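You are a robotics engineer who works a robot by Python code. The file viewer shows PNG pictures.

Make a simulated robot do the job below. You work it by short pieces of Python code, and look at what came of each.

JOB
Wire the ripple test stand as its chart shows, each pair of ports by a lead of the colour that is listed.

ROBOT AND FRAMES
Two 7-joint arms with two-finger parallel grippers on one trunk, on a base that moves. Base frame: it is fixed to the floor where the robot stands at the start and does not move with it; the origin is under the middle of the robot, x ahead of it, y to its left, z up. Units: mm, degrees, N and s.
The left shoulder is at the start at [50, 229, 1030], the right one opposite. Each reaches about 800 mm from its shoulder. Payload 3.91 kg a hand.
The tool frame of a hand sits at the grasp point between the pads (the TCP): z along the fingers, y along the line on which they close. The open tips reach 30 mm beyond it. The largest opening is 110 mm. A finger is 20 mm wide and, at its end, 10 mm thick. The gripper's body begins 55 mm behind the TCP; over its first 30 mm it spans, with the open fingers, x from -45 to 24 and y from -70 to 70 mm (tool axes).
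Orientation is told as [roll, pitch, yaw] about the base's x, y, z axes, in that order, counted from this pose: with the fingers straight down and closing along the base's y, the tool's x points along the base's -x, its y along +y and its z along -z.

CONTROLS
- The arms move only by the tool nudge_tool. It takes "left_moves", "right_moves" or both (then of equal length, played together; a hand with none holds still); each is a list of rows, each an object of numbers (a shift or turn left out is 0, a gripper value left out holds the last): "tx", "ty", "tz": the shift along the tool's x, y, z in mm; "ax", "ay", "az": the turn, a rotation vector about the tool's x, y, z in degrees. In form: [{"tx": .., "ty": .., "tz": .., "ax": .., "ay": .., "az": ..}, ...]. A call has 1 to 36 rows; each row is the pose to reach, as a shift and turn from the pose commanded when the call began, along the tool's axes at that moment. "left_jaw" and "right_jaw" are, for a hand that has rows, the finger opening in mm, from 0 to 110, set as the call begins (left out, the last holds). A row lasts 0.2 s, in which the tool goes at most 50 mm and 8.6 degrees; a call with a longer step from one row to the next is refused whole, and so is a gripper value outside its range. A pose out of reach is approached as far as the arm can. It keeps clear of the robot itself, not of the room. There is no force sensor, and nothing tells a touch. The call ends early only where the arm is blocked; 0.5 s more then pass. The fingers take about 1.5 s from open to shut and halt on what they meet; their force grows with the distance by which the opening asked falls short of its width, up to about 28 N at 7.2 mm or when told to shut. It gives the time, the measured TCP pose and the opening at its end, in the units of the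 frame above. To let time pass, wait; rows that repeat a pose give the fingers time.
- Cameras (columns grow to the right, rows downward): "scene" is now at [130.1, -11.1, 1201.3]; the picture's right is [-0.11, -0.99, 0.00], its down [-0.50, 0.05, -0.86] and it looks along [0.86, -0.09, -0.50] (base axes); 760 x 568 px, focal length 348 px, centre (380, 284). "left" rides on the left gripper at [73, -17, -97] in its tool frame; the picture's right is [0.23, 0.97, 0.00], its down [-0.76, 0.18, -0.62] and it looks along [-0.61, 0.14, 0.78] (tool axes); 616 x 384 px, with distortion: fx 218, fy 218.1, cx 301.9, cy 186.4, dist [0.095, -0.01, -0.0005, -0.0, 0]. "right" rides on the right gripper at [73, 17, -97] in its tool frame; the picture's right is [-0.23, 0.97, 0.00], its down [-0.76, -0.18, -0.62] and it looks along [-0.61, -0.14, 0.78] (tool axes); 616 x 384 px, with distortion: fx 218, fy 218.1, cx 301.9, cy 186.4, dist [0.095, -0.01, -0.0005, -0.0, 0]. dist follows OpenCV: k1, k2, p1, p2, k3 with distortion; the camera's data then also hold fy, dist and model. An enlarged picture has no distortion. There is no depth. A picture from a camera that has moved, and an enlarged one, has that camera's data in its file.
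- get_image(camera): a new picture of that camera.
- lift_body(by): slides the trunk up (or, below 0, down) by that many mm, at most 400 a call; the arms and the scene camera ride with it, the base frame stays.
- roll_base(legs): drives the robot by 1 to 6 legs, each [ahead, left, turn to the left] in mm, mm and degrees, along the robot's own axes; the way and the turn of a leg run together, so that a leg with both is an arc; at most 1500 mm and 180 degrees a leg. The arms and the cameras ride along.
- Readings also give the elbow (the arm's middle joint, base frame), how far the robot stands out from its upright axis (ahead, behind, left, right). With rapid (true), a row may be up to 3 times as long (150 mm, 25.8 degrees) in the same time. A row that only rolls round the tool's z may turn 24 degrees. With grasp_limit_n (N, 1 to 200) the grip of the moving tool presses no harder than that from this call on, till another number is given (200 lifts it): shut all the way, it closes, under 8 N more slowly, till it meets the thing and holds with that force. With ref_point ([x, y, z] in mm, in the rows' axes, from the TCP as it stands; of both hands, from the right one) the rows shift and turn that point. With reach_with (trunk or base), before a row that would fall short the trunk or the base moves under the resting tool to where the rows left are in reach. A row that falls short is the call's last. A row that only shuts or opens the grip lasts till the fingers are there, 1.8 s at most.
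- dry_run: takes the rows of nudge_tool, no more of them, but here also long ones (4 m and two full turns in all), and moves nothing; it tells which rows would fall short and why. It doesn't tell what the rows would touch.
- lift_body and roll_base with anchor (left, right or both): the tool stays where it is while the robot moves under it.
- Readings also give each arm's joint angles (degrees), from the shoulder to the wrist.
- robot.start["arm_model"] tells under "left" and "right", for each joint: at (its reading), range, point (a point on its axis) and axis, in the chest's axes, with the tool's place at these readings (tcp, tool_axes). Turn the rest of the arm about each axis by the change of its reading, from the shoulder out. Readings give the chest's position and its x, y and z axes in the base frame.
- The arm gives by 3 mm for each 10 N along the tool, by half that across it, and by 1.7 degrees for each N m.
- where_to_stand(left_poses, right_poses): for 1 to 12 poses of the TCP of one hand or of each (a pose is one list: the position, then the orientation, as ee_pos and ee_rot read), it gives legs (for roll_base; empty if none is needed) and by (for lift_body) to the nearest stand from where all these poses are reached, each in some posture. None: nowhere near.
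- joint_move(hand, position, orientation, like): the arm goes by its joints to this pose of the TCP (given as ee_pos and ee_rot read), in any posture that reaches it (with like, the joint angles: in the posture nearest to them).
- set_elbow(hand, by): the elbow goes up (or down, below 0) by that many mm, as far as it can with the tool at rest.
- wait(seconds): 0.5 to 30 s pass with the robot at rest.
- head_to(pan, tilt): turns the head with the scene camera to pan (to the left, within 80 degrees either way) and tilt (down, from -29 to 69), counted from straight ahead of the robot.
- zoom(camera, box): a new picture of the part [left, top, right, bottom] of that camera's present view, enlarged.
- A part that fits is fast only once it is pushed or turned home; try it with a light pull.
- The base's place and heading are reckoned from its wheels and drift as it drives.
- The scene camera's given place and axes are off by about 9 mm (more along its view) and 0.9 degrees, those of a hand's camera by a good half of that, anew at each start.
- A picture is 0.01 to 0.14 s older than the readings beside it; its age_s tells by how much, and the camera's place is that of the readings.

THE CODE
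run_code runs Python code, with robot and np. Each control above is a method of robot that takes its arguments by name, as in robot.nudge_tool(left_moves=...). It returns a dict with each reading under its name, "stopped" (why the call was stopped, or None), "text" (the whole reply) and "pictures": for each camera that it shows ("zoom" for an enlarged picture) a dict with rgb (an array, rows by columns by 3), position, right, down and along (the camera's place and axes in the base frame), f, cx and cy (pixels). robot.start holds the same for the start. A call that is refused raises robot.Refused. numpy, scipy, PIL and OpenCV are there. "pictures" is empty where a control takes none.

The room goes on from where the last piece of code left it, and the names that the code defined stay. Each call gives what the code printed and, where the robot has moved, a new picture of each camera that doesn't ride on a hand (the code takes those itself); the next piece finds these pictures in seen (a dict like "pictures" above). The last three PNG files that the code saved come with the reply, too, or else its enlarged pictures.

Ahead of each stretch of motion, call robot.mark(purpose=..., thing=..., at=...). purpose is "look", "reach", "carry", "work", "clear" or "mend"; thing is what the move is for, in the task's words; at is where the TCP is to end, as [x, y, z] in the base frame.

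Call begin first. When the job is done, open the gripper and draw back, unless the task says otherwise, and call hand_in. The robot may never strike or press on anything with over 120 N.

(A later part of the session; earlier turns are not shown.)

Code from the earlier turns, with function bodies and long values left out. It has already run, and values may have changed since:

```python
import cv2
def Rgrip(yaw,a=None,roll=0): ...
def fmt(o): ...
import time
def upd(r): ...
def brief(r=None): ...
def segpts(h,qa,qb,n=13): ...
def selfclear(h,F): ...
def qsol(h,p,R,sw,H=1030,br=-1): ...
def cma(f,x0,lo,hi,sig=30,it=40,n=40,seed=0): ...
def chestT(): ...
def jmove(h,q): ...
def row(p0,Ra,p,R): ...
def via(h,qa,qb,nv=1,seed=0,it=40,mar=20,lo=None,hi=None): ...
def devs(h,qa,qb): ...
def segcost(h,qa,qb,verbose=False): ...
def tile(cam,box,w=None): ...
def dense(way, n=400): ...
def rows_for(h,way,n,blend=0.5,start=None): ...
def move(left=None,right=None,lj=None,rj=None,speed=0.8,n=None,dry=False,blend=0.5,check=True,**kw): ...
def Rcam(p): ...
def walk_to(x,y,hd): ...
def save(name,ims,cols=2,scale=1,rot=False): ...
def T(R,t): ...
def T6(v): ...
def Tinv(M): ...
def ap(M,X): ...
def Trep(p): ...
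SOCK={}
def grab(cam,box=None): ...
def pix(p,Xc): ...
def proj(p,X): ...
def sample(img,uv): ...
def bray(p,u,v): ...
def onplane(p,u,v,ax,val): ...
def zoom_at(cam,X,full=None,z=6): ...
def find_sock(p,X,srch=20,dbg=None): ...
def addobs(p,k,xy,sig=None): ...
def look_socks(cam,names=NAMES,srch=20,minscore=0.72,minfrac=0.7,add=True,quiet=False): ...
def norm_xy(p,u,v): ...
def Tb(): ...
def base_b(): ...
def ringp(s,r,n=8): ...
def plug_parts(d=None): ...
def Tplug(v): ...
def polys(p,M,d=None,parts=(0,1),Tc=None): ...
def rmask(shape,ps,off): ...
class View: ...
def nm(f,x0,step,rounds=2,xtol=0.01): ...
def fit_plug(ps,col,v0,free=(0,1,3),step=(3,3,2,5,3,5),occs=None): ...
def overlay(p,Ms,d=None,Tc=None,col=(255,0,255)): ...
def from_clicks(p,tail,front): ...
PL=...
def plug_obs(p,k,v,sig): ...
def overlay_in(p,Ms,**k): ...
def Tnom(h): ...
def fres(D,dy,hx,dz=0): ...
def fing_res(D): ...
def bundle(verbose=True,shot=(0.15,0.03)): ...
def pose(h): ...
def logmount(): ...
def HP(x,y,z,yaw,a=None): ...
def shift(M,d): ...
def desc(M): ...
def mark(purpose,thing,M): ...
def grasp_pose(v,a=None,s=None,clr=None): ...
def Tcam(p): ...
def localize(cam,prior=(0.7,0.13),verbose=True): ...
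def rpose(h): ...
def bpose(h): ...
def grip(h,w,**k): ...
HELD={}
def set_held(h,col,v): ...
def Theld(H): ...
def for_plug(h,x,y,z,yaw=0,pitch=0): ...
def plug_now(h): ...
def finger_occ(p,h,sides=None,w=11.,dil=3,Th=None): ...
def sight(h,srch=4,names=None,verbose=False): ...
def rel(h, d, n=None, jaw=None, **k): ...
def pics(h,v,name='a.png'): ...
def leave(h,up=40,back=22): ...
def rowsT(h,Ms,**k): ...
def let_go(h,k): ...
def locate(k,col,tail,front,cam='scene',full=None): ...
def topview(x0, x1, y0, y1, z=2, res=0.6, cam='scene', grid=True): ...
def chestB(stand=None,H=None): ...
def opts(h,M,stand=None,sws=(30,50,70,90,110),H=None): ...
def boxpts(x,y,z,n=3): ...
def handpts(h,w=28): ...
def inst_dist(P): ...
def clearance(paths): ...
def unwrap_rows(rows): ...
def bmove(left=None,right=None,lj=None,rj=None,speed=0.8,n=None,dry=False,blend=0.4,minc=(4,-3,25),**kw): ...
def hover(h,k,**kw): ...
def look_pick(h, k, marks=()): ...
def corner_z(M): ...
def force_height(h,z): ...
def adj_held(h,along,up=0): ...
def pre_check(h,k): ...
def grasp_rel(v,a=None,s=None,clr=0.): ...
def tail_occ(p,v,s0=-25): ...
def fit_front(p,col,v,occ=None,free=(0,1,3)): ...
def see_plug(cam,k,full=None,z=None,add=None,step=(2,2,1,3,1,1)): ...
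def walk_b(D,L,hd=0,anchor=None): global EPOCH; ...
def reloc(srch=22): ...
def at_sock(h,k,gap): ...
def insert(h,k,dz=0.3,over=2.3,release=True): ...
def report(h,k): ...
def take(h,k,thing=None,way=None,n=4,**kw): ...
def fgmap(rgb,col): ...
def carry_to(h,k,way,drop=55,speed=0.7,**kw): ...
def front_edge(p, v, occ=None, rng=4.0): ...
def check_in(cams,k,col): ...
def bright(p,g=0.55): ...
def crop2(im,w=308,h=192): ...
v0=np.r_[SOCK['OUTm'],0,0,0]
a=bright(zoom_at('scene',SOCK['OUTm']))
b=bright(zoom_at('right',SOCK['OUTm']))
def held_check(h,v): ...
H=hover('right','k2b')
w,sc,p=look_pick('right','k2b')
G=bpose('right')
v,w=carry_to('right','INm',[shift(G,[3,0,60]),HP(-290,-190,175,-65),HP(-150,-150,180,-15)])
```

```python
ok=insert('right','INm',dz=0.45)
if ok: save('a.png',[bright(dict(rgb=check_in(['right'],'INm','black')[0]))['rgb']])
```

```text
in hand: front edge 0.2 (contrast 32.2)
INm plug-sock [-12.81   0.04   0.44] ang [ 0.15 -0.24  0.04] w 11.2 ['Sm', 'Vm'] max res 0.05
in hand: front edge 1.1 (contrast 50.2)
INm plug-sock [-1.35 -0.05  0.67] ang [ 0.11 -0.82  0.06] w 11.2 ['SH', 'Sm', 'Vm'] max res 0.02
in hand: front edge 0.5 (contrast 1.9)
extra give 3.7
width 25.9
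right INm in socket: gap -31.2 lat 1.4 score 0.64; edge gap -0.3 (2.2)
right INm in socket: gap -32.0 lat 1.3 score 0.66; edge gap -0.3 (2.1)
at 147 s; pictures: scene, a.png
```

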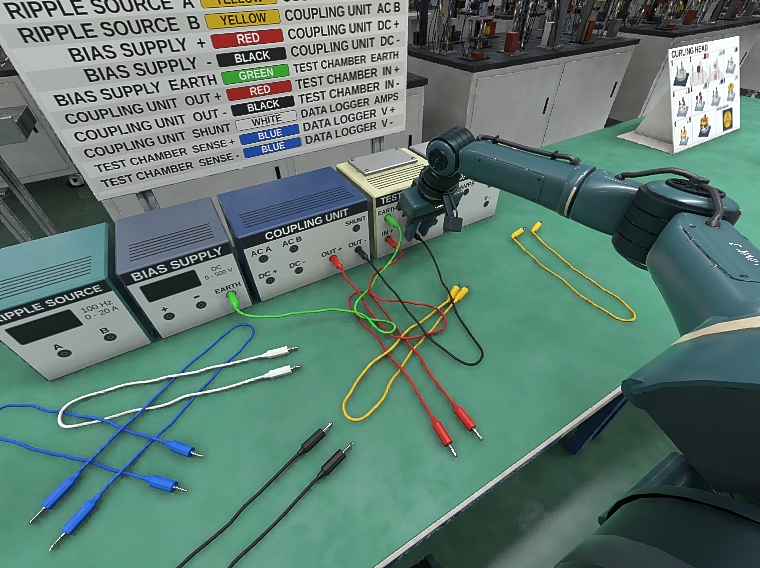

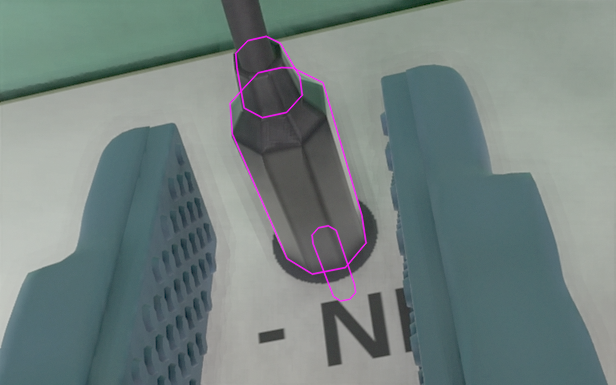

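```python
G=grasp_pose(PL['w1'][1]);opts('right',G,sws=(70,90,110))
HELD['right']=dict(col='white',x=-17.5,z=34.3,a=22.,y=0.,yaw=0.)
for P in [(-140,300,230,-35,20),(-130,430,400,30,50),(-140,460,560,40,65),(-150,450,720,40,78),(-345,-270,720,-25,80),(-345,-270,660,-25,75)]:
    print(P);opts('right',for_plug('right',*P),sws=(50,80))
HELD.pop('right')
H=hover('right','w1');mark('reach','white lead',G)
bmove(right=[leave('right',65,22),HP(-150,-70,190,-15),HP(-150,130,140,-80),shift(H,[0,-4,18]),H],left=[HP(-300,680,200,-70)],speed=0.8)
upd(robot.head_to(pan=0,tilt=36));sight('scene',srch=6)
w,sc,p=look_pick('right','w1')
save('a.png',[overlay(p,[Tplug(w)]),crop2(bright(dict(rgb=check_in(['scene'],'INm','black')[0]))['rgb'])])
```

```text
right 70 mg 2 [  71    4  -77   65   60 -113  160]
   right 90 mg 8 [  81    5  -95   65   78 -102  164]
   right 110 mg 8 [  91    3 -112   65   95  -92  164]
(-140, 300, 230, -35, 20)
   right 50 mg -21 [  72  -17  -58   84   12 -136   87]
   right 80 mg -10 [  91   -9  -76   84   49 -125  110]
(-130, 430, 400, 30, 50)
   right 50 mg 13 [ 76 -10 -50 102  17 -92  44]
   right 80 mg 25 [ 96   2 -68 102  34 -81  65]
(-140, 460, 560, 40, 65)
   right 50 mg 9 [ 91 -14 -40  89  23 -76  37]
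   right 80 mg 22 [107  -1 -60  89  37 -65  56]
(-150, 450, 720, 40, 78)
   right 50 mg 4 [109 -19 -30  70  23 -65  32]
   right 80 mg 17 [120  -6 -52  70  39 -56  49]
(-345, -270, 720, -25, 80)
   right 50 mg 26 [ 57 121   5 102  79 -54  33]
   right 80 mg 3 [ 54 144 -13 102  96 -31  34]
(-345, -270, 660, -25, 75)
   right 50 mg 26 [ 69 121  -8 111  79 -57  34]
   right 80 mg 3 [ 61 144 -20 111  95 -32  36]
n 21 clear {'inst': 12, 'table': 29, 'hands': 353} 
  left err [-0.7  0.2 -1. ] 0.4 deg w 27.6 q [ 93 100 -79 114 113 -90 -54] chest 1105.5
  right err [ 0.2  1.8 -0.5] 0.2 deg w 25.9 q [  76    5  -81   66   68 -112  162] chest 1105.5
loc right 2 [ 0.07  0.57  0.45 -0.05  0.02  0.02] res 0.3
w1 seen [-135.12  175.52    6.   -103.1 ] moved [-0.5  -0.07  0.47] 0.97 ['DCp', 'DCm']
scene INm in socket: gap -11.6 lat -14.0 score 0.76; edge gap 2.0 (1.4)
at 153 s; pictures: scene, a.png
```

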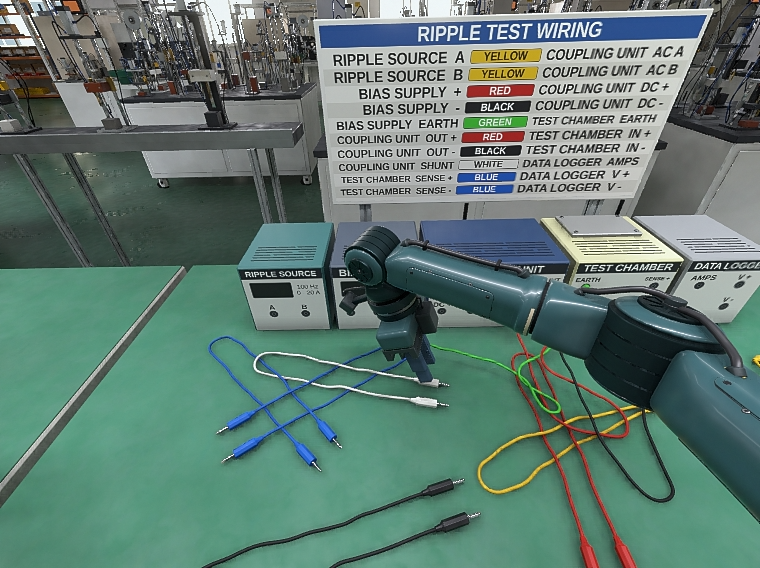

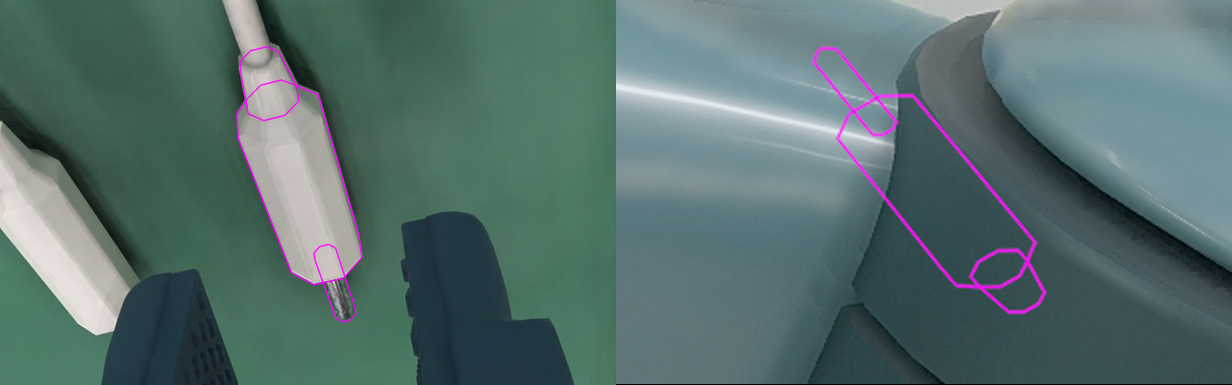

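```python
take('right','w1')
h='right';way=[for_plug(h,-137,182,40,-92,-6),for_plug(h,-135,270,160,-20,0),for_plug(h,-130,400,320,25,25),for_plug(h,-135,455,470,40,55)]
mark('carry','white lead out of the pile',way[-1])
bmove(right=way,speed=0.7)
```

```text
n 4 clear {'inst': 42, 'table': -1, 'hands': 360} 
  right err [ 1.1 -0.1  1. ] 0.7 deg w 25.9 q [  74    5  -82   65   66 -110  161] chest 1105.6
height corr -0.3; pad centre in plug frame [-17.31   0.47  -2.44] yaw off -0.1 0.90
held right {'col': 'white', 'x': -16.93, 'z': 34.33, 'a': 22.38, 'y': 0.0, 'yaw': 0.0}
right width 10.9 None
in hand: front edge 0.3 (contrast 42.8)
n 31 clear {'inst': 45, 'table': 6, 'hands': 254} 
  right err [-2.8 -3.3 -1.1] 0.4 deg w 10.9 q [110   6 -74  97  46 -62  66] chest 1104.7
at 161 s; pictures: scene, a.png
```

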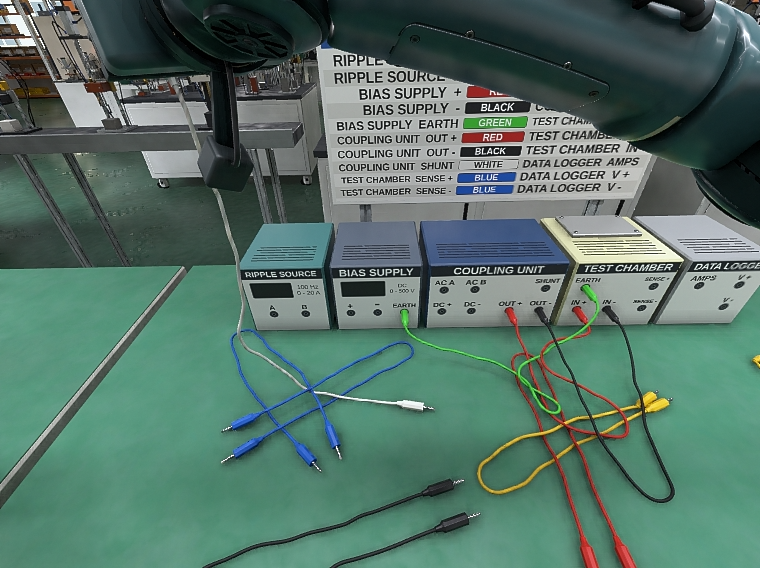

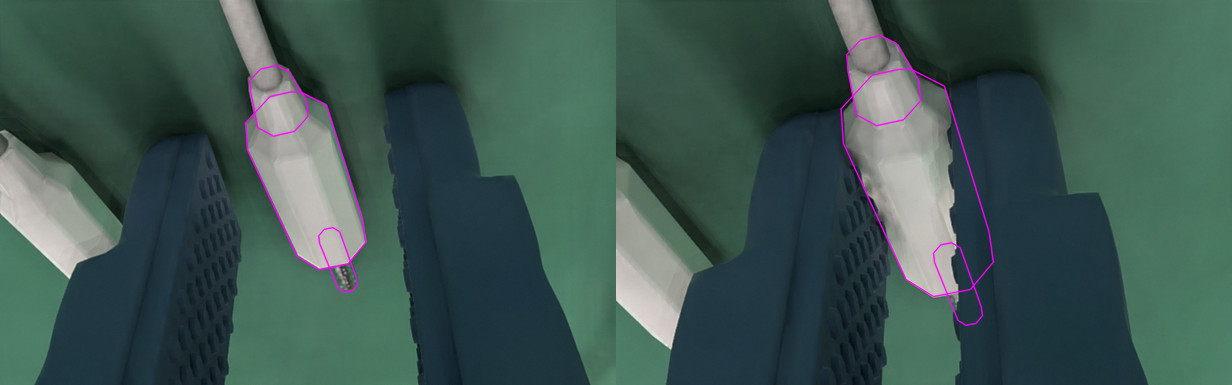

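```python
way=[for_plug(h,-140,485,590,42,68),for_plug(h,-165,470,735,42,80)]
mark('carry','white lead out of the pile',way[-1])
bmove(right=way,speed=0.45)
save('a.png',[grab('scene',[190,290,450,485])])
```

```text
n 14 clear {'inst': 326, 'table': 374, 'hands': 269} 
  right err [-0.8 -0.5  0.5] 0.3 deg w 10.9 q [128  -5 -62  66  44 -48  57] chest 1104.8
at 165 s; pictures: scene, a.png
```

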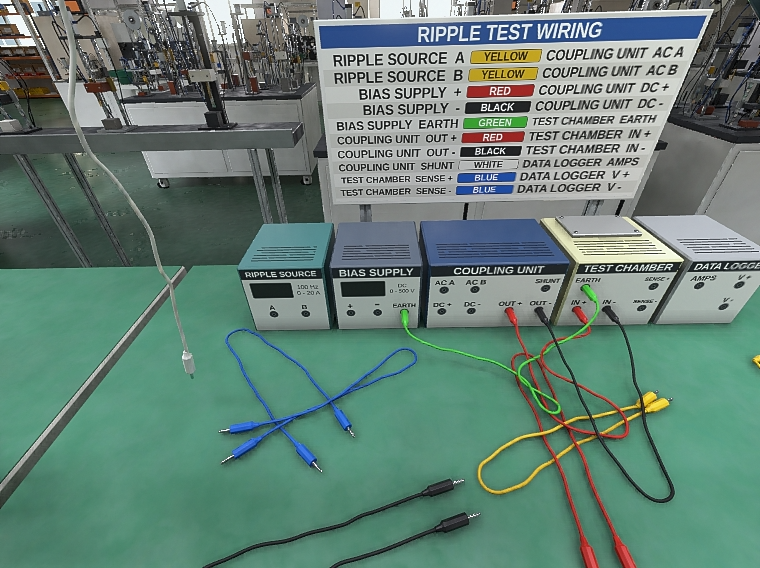

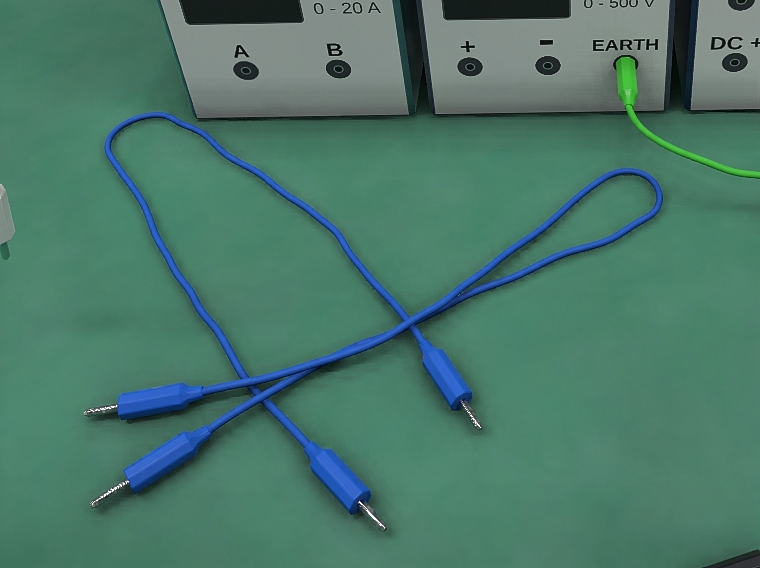

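```python
Lf=grab('left');Sf=grab('scene')
for x in(-140,-180,-220): print(onplane(Sf,192,378,0,x))
save('a.png',[Lf,grab('scene',[140,320,266,414])['rgb'][100:484,72:688]])
```

```text
[-140.    567.06   35.78]
[-180.    532.75   84.67]
[-220.    498.43  133.57]
at 167 s; pictures: a.png
```

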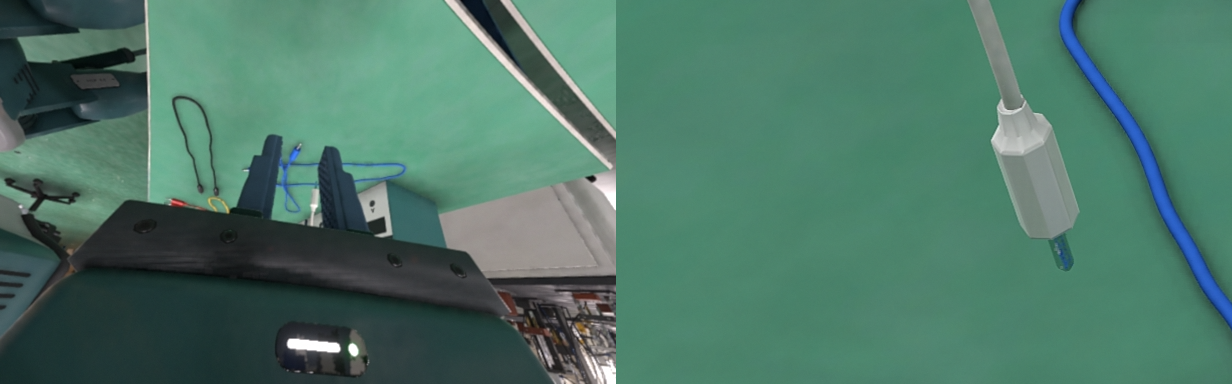

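```python
way=[for_plug(h,-255,150,735,15,80),for_plug(h,-315,-262,715,-25,80)]
mark('carry','white lead to COUPLING UNIT SHUNT',way[-1])
bmove(right=way,n=25,blend=2.0)
upd(robot.head_to(pan=-30,tilt=40))
ims=[]
for i in range(4):
    ims.append(grab('scene')['rgb'][150:450,380:680]);time.sleep(0.35)
save('a.png',ims,cols=4)
```

```text
n 25 clear {'inst': 488, 'table': 553, 'hands': 329} 
  right err [-0.   0.6  1.5] 0.1 deg w 10.9 q [134  78 -50 103  53 -84  22] chest 1103.2
at 176 s; pictures: scene, a.png
```

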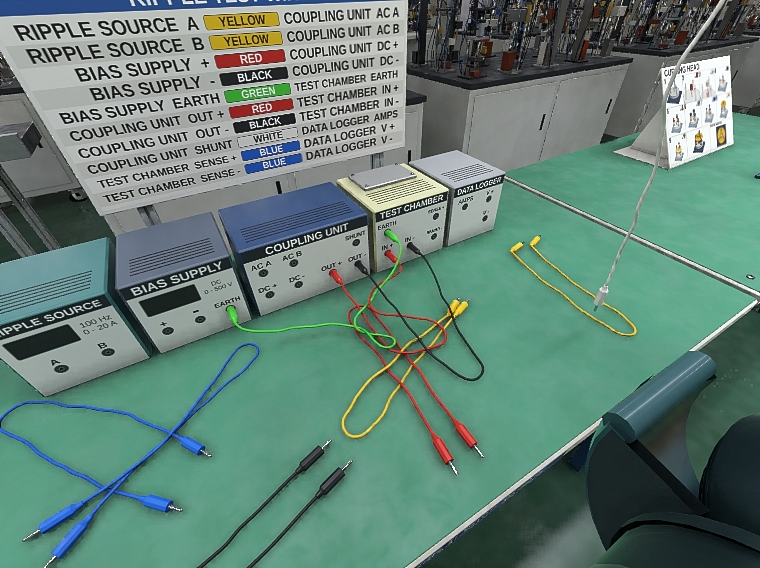

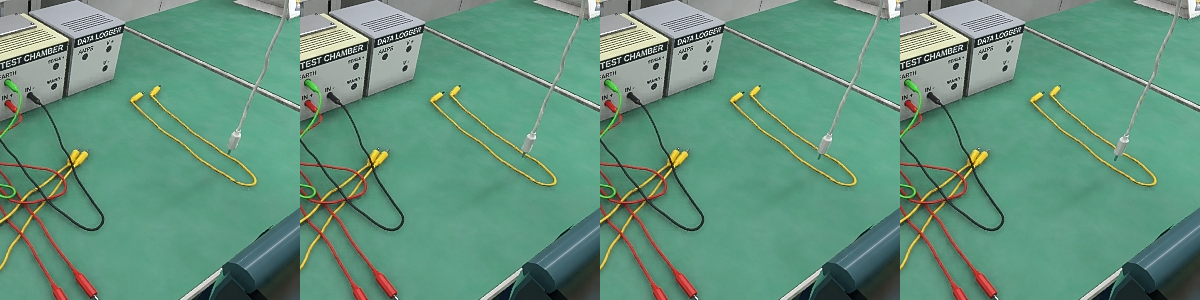

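```python
v,w=carry_to('right','SH',[for_plug(h,-312,-245,655,-25,76),for_plug(h,-305,-135,590,-15,66),for_plug(h,-235,-45,420,-5,40),for_plug(h,-110,-22,230,0,10)],drop=45,speed=0.65)
```

```text
n 25 clear {'inst': 32, 'table': 89, 'hands': 612} 
  right err [-0.2 -0.4 -0.9] 0.2 deg w 10.9 q [ 85  51 -85  90  73 -74  40] chest 1104.7
SH plug-sock [-23.63  -1.08  -0.13] ang [0.12 0.16 0.01] w 10.9 ['ACB', 'DCp', 'DCm', 'Sp', 'Sm'] max res 0.08
in hand: front edge 0.3 (contrast 49.8)
at 181 s; pictures: scene, a.png
```

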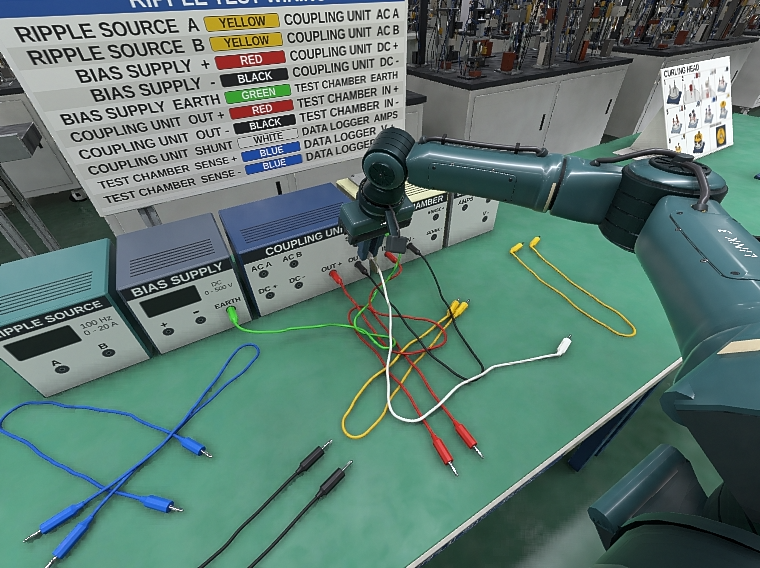

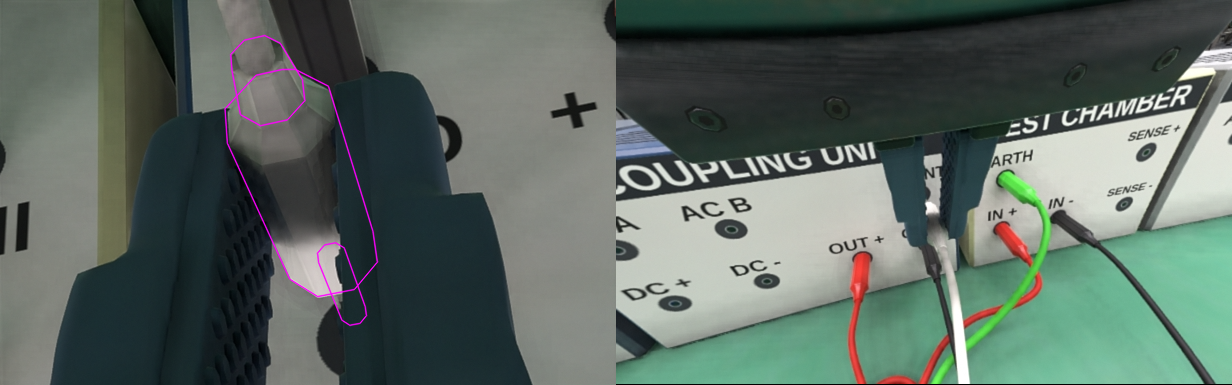

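```python
ok=insert('right','SH',dz=0.45)
ims=check_in(['right'],'SH','white') if ok else []
Sf=grab('scene');sight('scene');ims.append(locate('w2','white',(557,354),(568,341)))
save('a.png',ims)
```

```text
in hand: front edge 0.3 (contrast 49.3)
SH plug-sock [-12.76   0.12   0.69] ang [-0.17 -0.15  0.12] w 10.9 ['ACB', 'DCp', 'DCm', 'Sp', 'Sm'] max res 0.05
in hand: front edge 0.4 (contrast 106.9)
SH plug-sock [-1.19  0.18  0.74] ang [ 0.04 -0.83 -0.15] w 10.9 ['ACB', 'DCp', 'DCm', 'Sp', 'Sm'] max res 0.03
in hand: front edge 0.1 (contrast 15.2)
extra give 3.5
width 25.9
right SH in socket: gap -0.0 lat 0.1 score 0.34; edge gap -0.2 (9.4)
right SH in socket: gap -0.1 lat 0.1 score 0.36; edge gap -0.2 (9.4)
w2 [-331.84 -250.3     6.    -71.8 ] 0.97
at 185 s; pictures: scene, a.png
```

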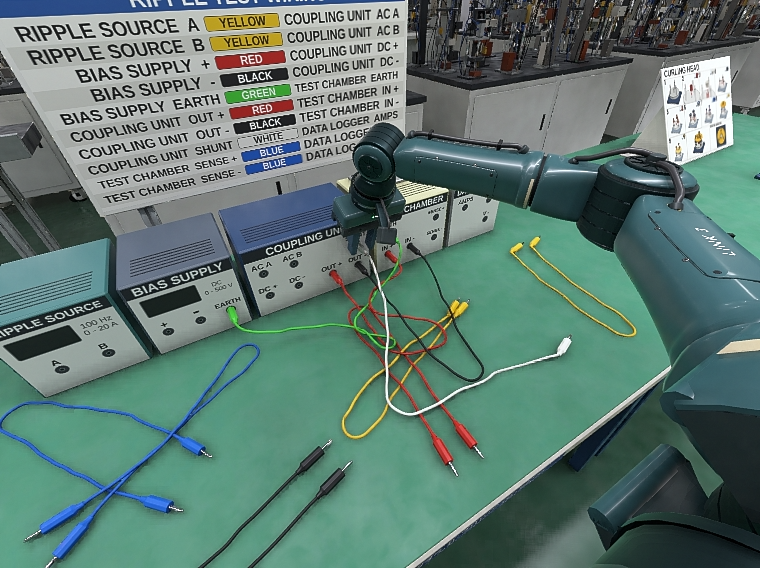

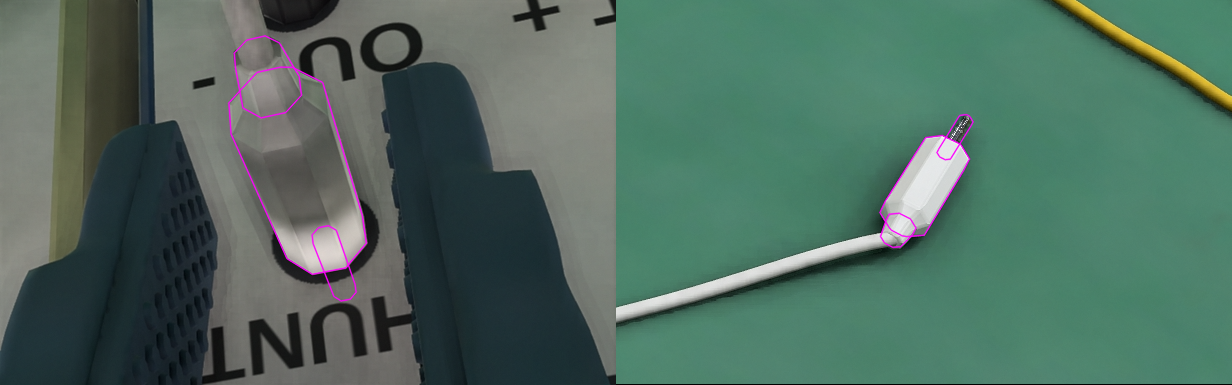

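```python
def go_hover(h,k,way,thing=None,jaw=26,speed=0.8,**kw):
    H=hover(h,k);mark('reach',thing or PL[k][0]+' lead',grasp_pose(PL[k][1]))
    kw[h[0]+'j']=jaw;bmove(**{h:list(way)+[shift(H,[0,0,20]),H]},speed=speed,**kw)
    w,sc,p=look_pick(h,k);save('a.png',[overlay(p,[Tplug(w)]),grab(h)]);return w,sc
w,sc=go_hover('right','w2',[leave('right',45,25),HP(-190,-110,175,-30),HP(-320,-205,110,-68)])
```

```text
n 15 clear {'inst': 15, 'table': 29, 'hands': 640} 
  right err [-1.1  3.4  0.6] 0.3 deg w 25.9 q [ 81 103 -96 130  60 -82 104] chest 1101.9
loc right 1 [-0.3   0.49  0.25 -0.08 -0.1   0.1 ] res 0.2
w2 seen [-331.97 -249.63    6.    -71.87] moved [-0.13  0.67 -0.07] 0.98 ['Vm']
at 188 s; pictures: scene, a.png
```

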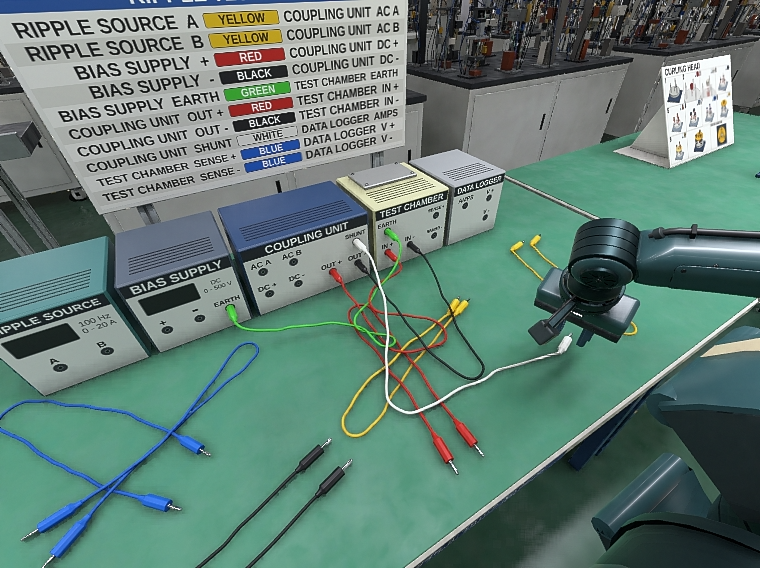

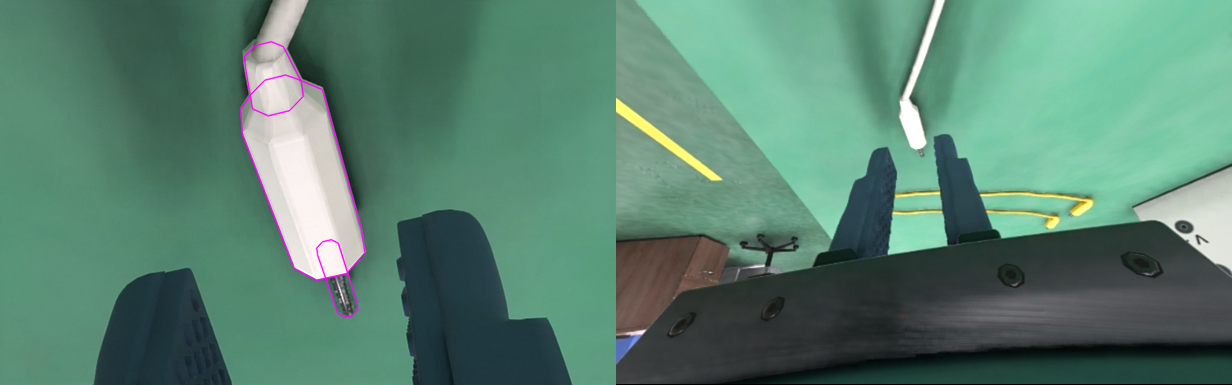

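```python
take('right','w2');G=bpose('right')
v,w=carry_to('right','AMPS',[shift(G,[0,-10,40]),HP(-310,-350,95,-50),HP(-170,-315,150,-15)],drop=25,speed=0.65)
```

```text
n 4 clear {'inst': 273, 'table': -1, 'hands': 714} 
  right err [ 0.6 -0.9  0.3] 0.4 deg w 25.9 q [  78  101 -100  128   56  -77  106] chest 1102.0
height corr 0.4; pad centre in plug frame [-16.08   0.15  -2.54] yaw off 0.8 0.91
held right {'col': 'white', 'x': -15.88, 'z': 33.6, 'a': 21.75, 'y': 0.0, 'yaw': 0.0}
right width 10.8 None
in hand: front edge 0.1 (contrast 47.4)
n 18 clear {'inst': 31, 'table': 12, 'hands': 721} 
  right err [-4.4 -0.1 -2.5] 0.5 deg w 10.7 q [ 83  61 -79  53  87 -70  -9] chest 1104.6
AMPS plug-sock [-27.32  -1.66  -1.12] ang [-0.51  0.05 -0.33] w 10.7 ['Sp', 'Sm', 'Vp', 'Vm'] max res 0.08
in hand: front edge 0.3 (contrast 35.2)
at 194 s; pictures: scene, a.png
```

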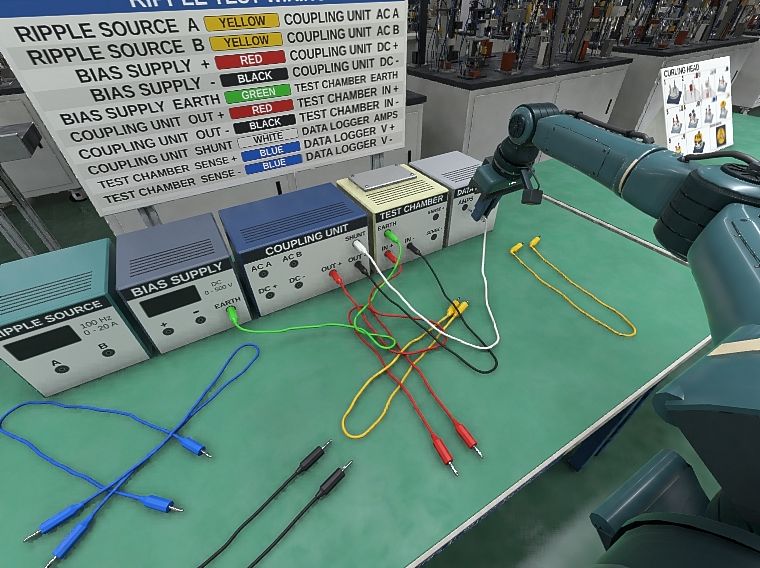

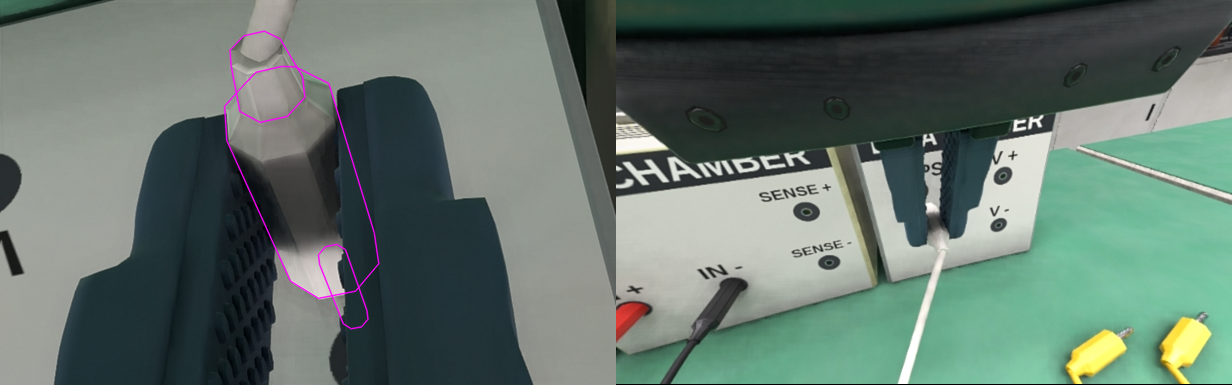

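```python
ok=insert('right','AMPS',dz=0.55)
```

```text
in hand: front edge 0.3 (contrast 34.0)
AMPS plug-sock [-11.01   0.     0.48] ang [ 0.14 -0.24  0.24] w 10.7 ['Sp', 'Sm', 'Vp', 'Vm'] max res 0.07
in hand: front edge 0.4 (contrast 64.9)
AMPS plug-sock [-0.9  -0.15  0.56] ang [ 0.3  -0.68  0.41] w 10.7 ['Sp', 'Sm', 'Vp', 'Vm'] max res 0.03
in hand: front edge 0.1 (contrast 15.6)
extra give 3.2
width 25.8
right AMPS in socket: gap -0.1 lat -0.1 score 0.39; edge gap -0.2 (12.6)
at 197 s; pictures: scene, a.png
```

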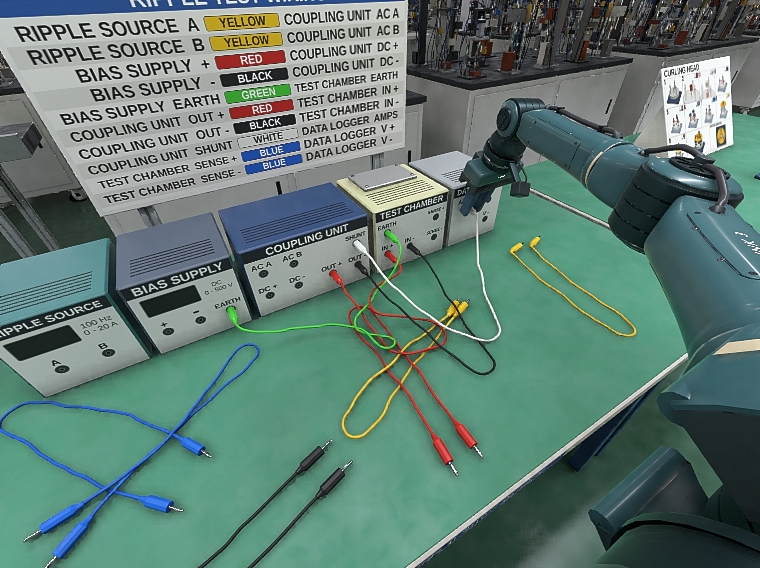

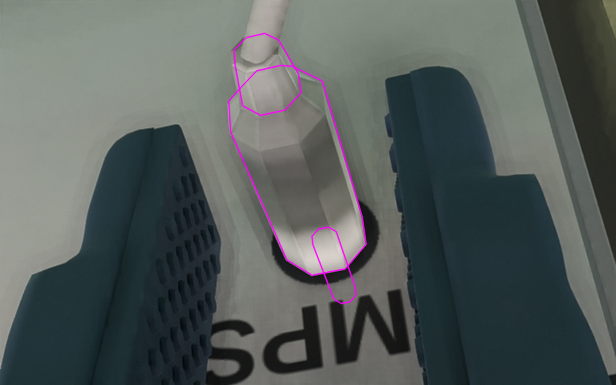

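```python
Sf=grab('scene');sight('scene')
ims=[locate('b2a','blue',(70,514),(38,532)),locate('b2b','blue',(83,527),(56,556)),locate('b1a','blue',(178,437),(200,449)),locate('b1b','blue',(138,498),(167,506))]
save('a.png',[topview(-300,-10,150,610,res=0.45)])
Vm=T(Rgrip(0),[-29,-366.5,71]);Vp=shift(Vm,[0,0,50])
for stand in [None,(-625,225,0),(-628,220,8),(-632,215,14)]:
    print('stand',stand)
    for n,M in(('b2a',grasp_pose(PL['b2a'][1])),('b1a',grasp_pose(PL['b1a'][1])),('Vm',Vm)):
        print(n,end='');opts('right',M,stand,sws=(85,))
    for n,M in(('b1a',grasp_pose(PL['b1a'][1])),('DCp',shift(Vm,[0,520,0])),('Bm',shift(Vm,[0,640,0]))):
        print(n,end='');opts('left',M,stand,sws=(85,))
```

```text
b2a [-210.7   488.07    6.    100.73] 0.98
b2b [-249.23  471.19    6.    129.2 ] 0.99
b1a [-209.7   317.23    6.   -145.62] 0.90
b1b [-259.84  360.33    6.   -133.39] 0.89
stand None
b2a   right 85 mg 13 [ 78 -10 -93  65  90 -64 -28]
b1a   right 85 mg 10 [  79  -13  -92   46   91 -103 -154]
Vm   right out of reach
b1a   left 85 mg 31 [ 76  27 -88  84 101 -84 -90]
DCp   left 85 mg 6 [ 83 -17 -89  37  65 -74  57]
Bm   left 85 mg 32 [ 82   9 -88  67  63 -76  61]
stand (-625, 225, 0)
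b2a   right 85 mg 6 [ 78 -17 -94  56  91 -64 -29]
b1a   right 85 mg 1 [  79  -22  -92   35   91 -103 -156]
Vm   right 85 mg 27 [ 79  51 -78  29  93 -66 -25]
b1a   left 85 mg 29 [ 75  33 -87  88 100 -86 -92]
DCp   left 85 mg 17 [ 83  -6 -89  52  64 -76  62]
Bm   left 85 mg 38 [ 82  16 -88  74  63 -77  61]
stand (-628, 220, 8)
b2a   right 85 mg 16 [ 78  -7 -93  65  88 -63 -22]
b1a   right 85 mg 13 [  79   -9  -91   50   93 -102 -147]
Vm   right 85 mg 42 [ 71  68 -69  44  90 -66 -19]
b1a   left 85 mg 28 [ 77  21 -88  78 101 -87 -98]
DCp   left 85 mg 2 [ 83 -21 -90  34  67 -72  51]
Bm   left 85 mg 26 [ 82   3 -88  62  65 -74  54]
stand (-632, 215, 14)
b2a   right 85 mg 24 [ 78   1 -92  71  86 -63 -18]
b1a   right 85 mg 14 [  79    0  -90   58   94 -101 -142]
Vm   right 85 mg 48 [ 54  77 -53  50  89 -66 -17]
b1a   left 85 mg 26 [  78   12  -89   69  101  -89 -104]
DCp   left out of reach
Bm   left 85 mg 16 [ 83  -7 -89  50  67 -71  47]
at 197 s; pictures: a.png
```

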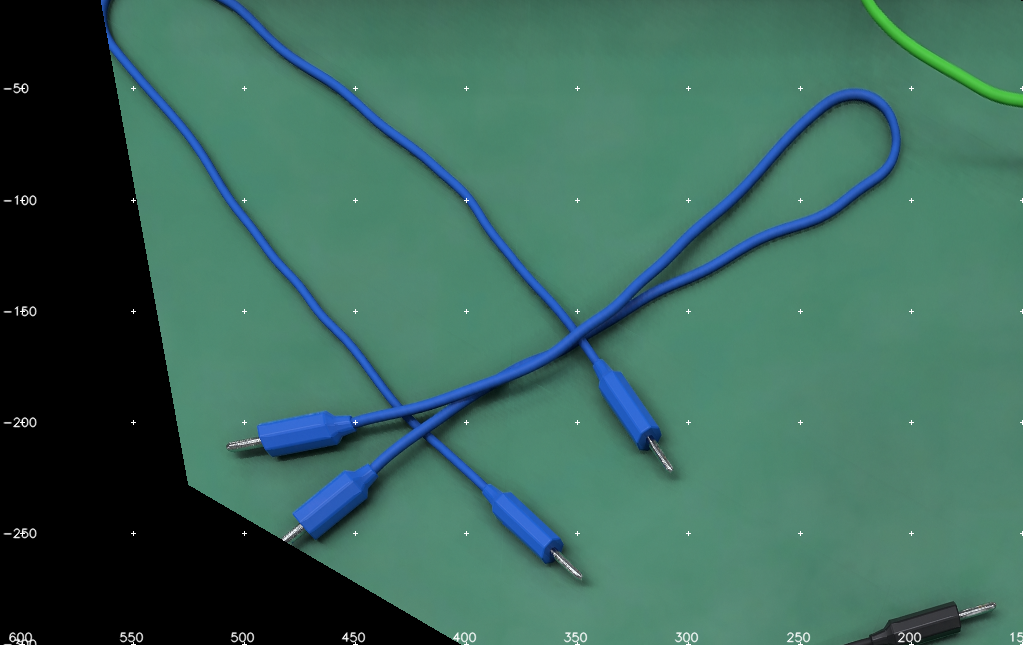

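```python
mark('reach','blue lead',grasp_pose(PL['b2a'][1]))
bmove(right=[leave('right',45,30),HP(-170,-200,200,15),HP(-215,200,190,65)],speed=0.8)
walk_b(-628,220,8)
upd(robot.head_to(pan=-4,tilt=38));reloc();print(desc(bpose('left')),desc(bpose('right')))
save('a.png',[np.zeros((8,8,3),np.uint8)])
```

```text
n 18 clear {'inst': 15, 'table': 102, 'hands': 425} 
  right err [-0.6  1.1  1.8] 0.1 deg w 25.8 q [ 84  38 -71 116  88 -84  12] chest 1104.9
walk [  0.94 -45.75] None odometry says [-629.23  220.93    7.71]
reloc 8 res 0.3 base [-629.07  221.08    7.97] ['A', 'B', 'Bp', 'Bm', 'DCm', 'Sp', 'Sm', 'Vm']
(-361.0 677.5 200.0 | -0.0 -22.0 -61.8) (-206.8 213.1 192.0 | -0.0 -21.9 73.2)
at 204 s; pictures: scene, a.png
```

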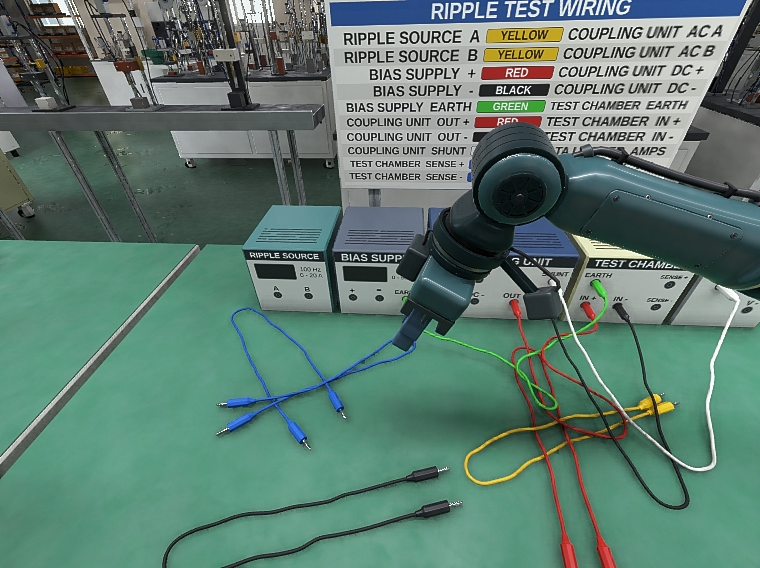

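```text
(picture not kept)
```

```python
w,sc,p=see_plug('scene','b2a');PL['b2a']=('blue',w);print(w,sc)
w,sc=go_hover('right','b2a',[HP(-205,400,120,95)],jaw=21)
```

```text
[-210.67  488.08    6.    100.81    0.      0.  ] 0.9769123815197294
n 10 clear {'inst': 121, 'table': 29, 'hands': 224} 
  right err [-1.4  0.6  0. ] 0.3 deg w 20.9 q [ 76  -7 -83  67  81 -72 -21] chest 1101.8
b2a seen [-211.56  487.63    6.    100.15] moved [-0.89 -0.45 -0.66] 0.97 []
at 207 s; pictures: scene, a.png
```

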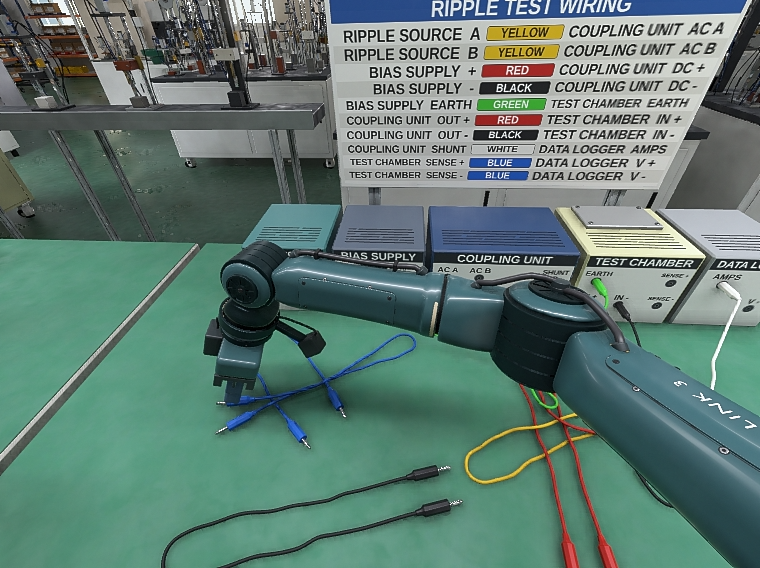

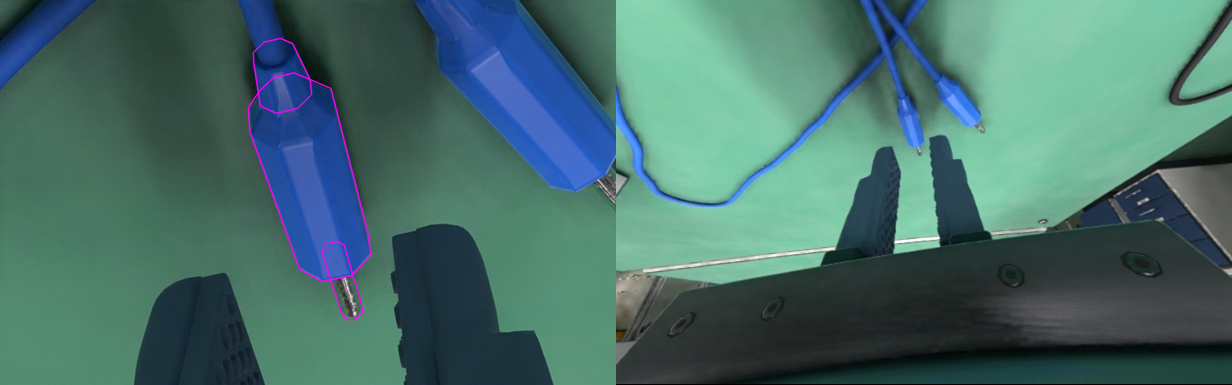

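```python
take('right','b2a')
h='right';way=[for_plug(h,-208,478,50,98,0),for_plug(h,-160,330,230,65,15),for_plug(h,-125,200,420,40,45),for_plug(h,-150,130,570,25,65),for_plug(h,-195,130,730,20,80)]
mark('carry','blue lead out of the pile',way[-1])
bmove(right=way,speed=0.6)
```

```text
n 4 clear {'inst': 123, 'table': -1, 'hands': 224} 
  right err [ 0.1 -0.2  1.1] 0.3 deg w 20.8 q [ 73  -7 -85  65  80 -69 -22] chest 1106.2
height corr -0.5; pad centre in plug frame [-16.25   0.02  -2.48] yaw off -0.2 0.92
held right {'col': 'blue', 'x': -15.98, 'z': 33.84, 'a': 22.17, 'y': 0.0, 'yaw': 0.0}
right width 10.8 None
in hand: front edge 0.4 (contrast 14.3)
n 29 clear {'inst': 122, 'table': 12, 'hands': 230} 
  right err [ 4.2  3.5 -1.4] 0.3 deg w 10.7 q [123  36 -46 106  48 -85  49] chest 1105.8
at 215 s; pictures: scene, a.png
```

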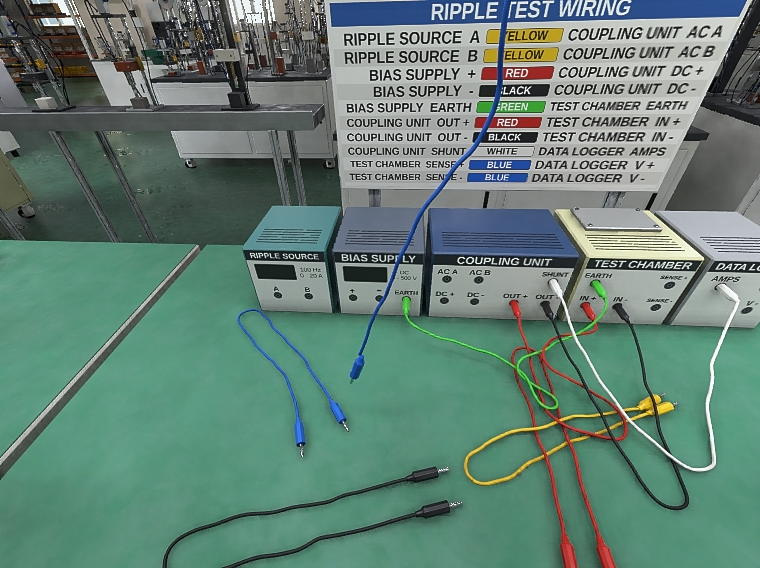

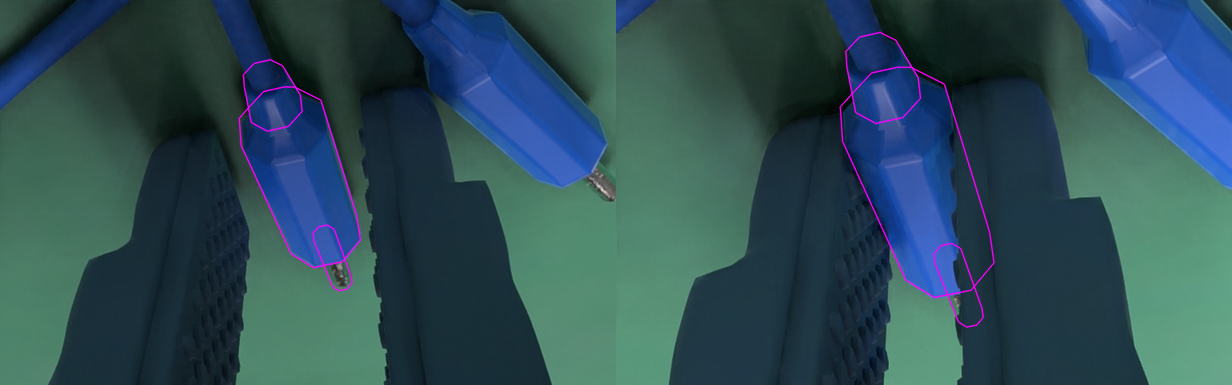

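```python
GS=-19.2
way=[for_plug(h,-290,20,730,5,80),for_plug(h,-340,-90,712,-12,80)]
mark('carry','blue lead to DATA LOGGER V -',way[-1])
bmove(right=way,n=17,blend=2.0)
upd(robot.head_to(pan=-36,tilt=42))
ims=[]
for i in range(4):
    ims.append(grab('scene')['rgb'][200:500,330:630]);time.sleep(0.3)
save('a.png',ims,cols=4)
```

```text
n 17 clear {'inst': 507, 'table': 551, 'hands': 596} 
  right err [ 0.5 -0.2  1.3] 0.1 deg w 10.7 q [ 148   58  -49  118   57 -115   41] chest 1104.2
at 222 s; pictures: scene, a.png
```

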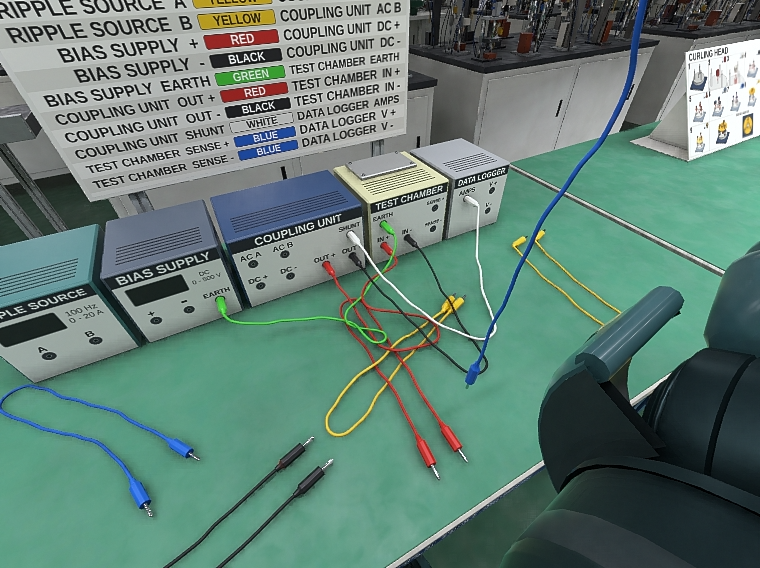

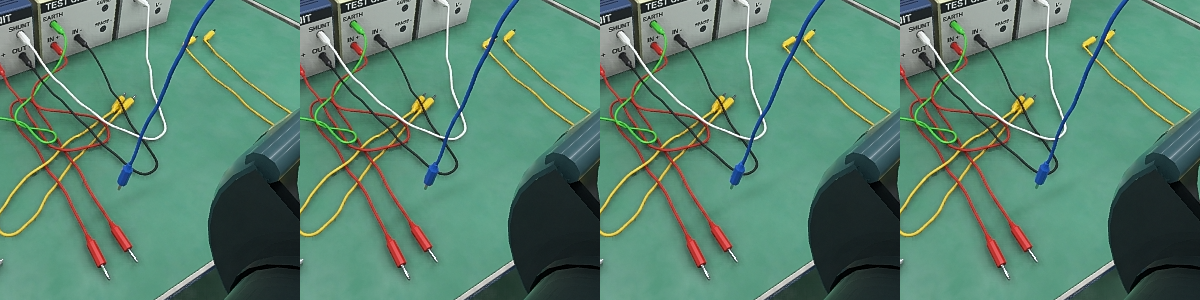

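```python
print(onplane(grab('scene'),470,388,2,55))
v,w=carry_to('right','Vm',[for_plug(h,-338,-110,650,-16,82),for_plug(h,-322,-225,590,-25,76),for_plug(h,-235,-320,420,-20,48),for_plug(h,-110,-360,210,-5,12)],drop=75,speed=0.65)
```

```text
[-345.09  -37.22   55.  ]
n 27 clear {'inst': 31, 'table': 39, 'hands': 713} 
  right err [-0.6 -0.9  0.1] 0.2 deg w 10.7 q [  90   75 -104   54  104  -57  -16] chest 1106.6
Vm plug-sock [-23.99  -1.56   0.52] ang [-0.02  0.23  0.02] w 10.7 ['Sm'] max res 0.01
in hand: front edge -0.7 (contrast 20.5)
at 230 s; pictures: scene, a.png
```

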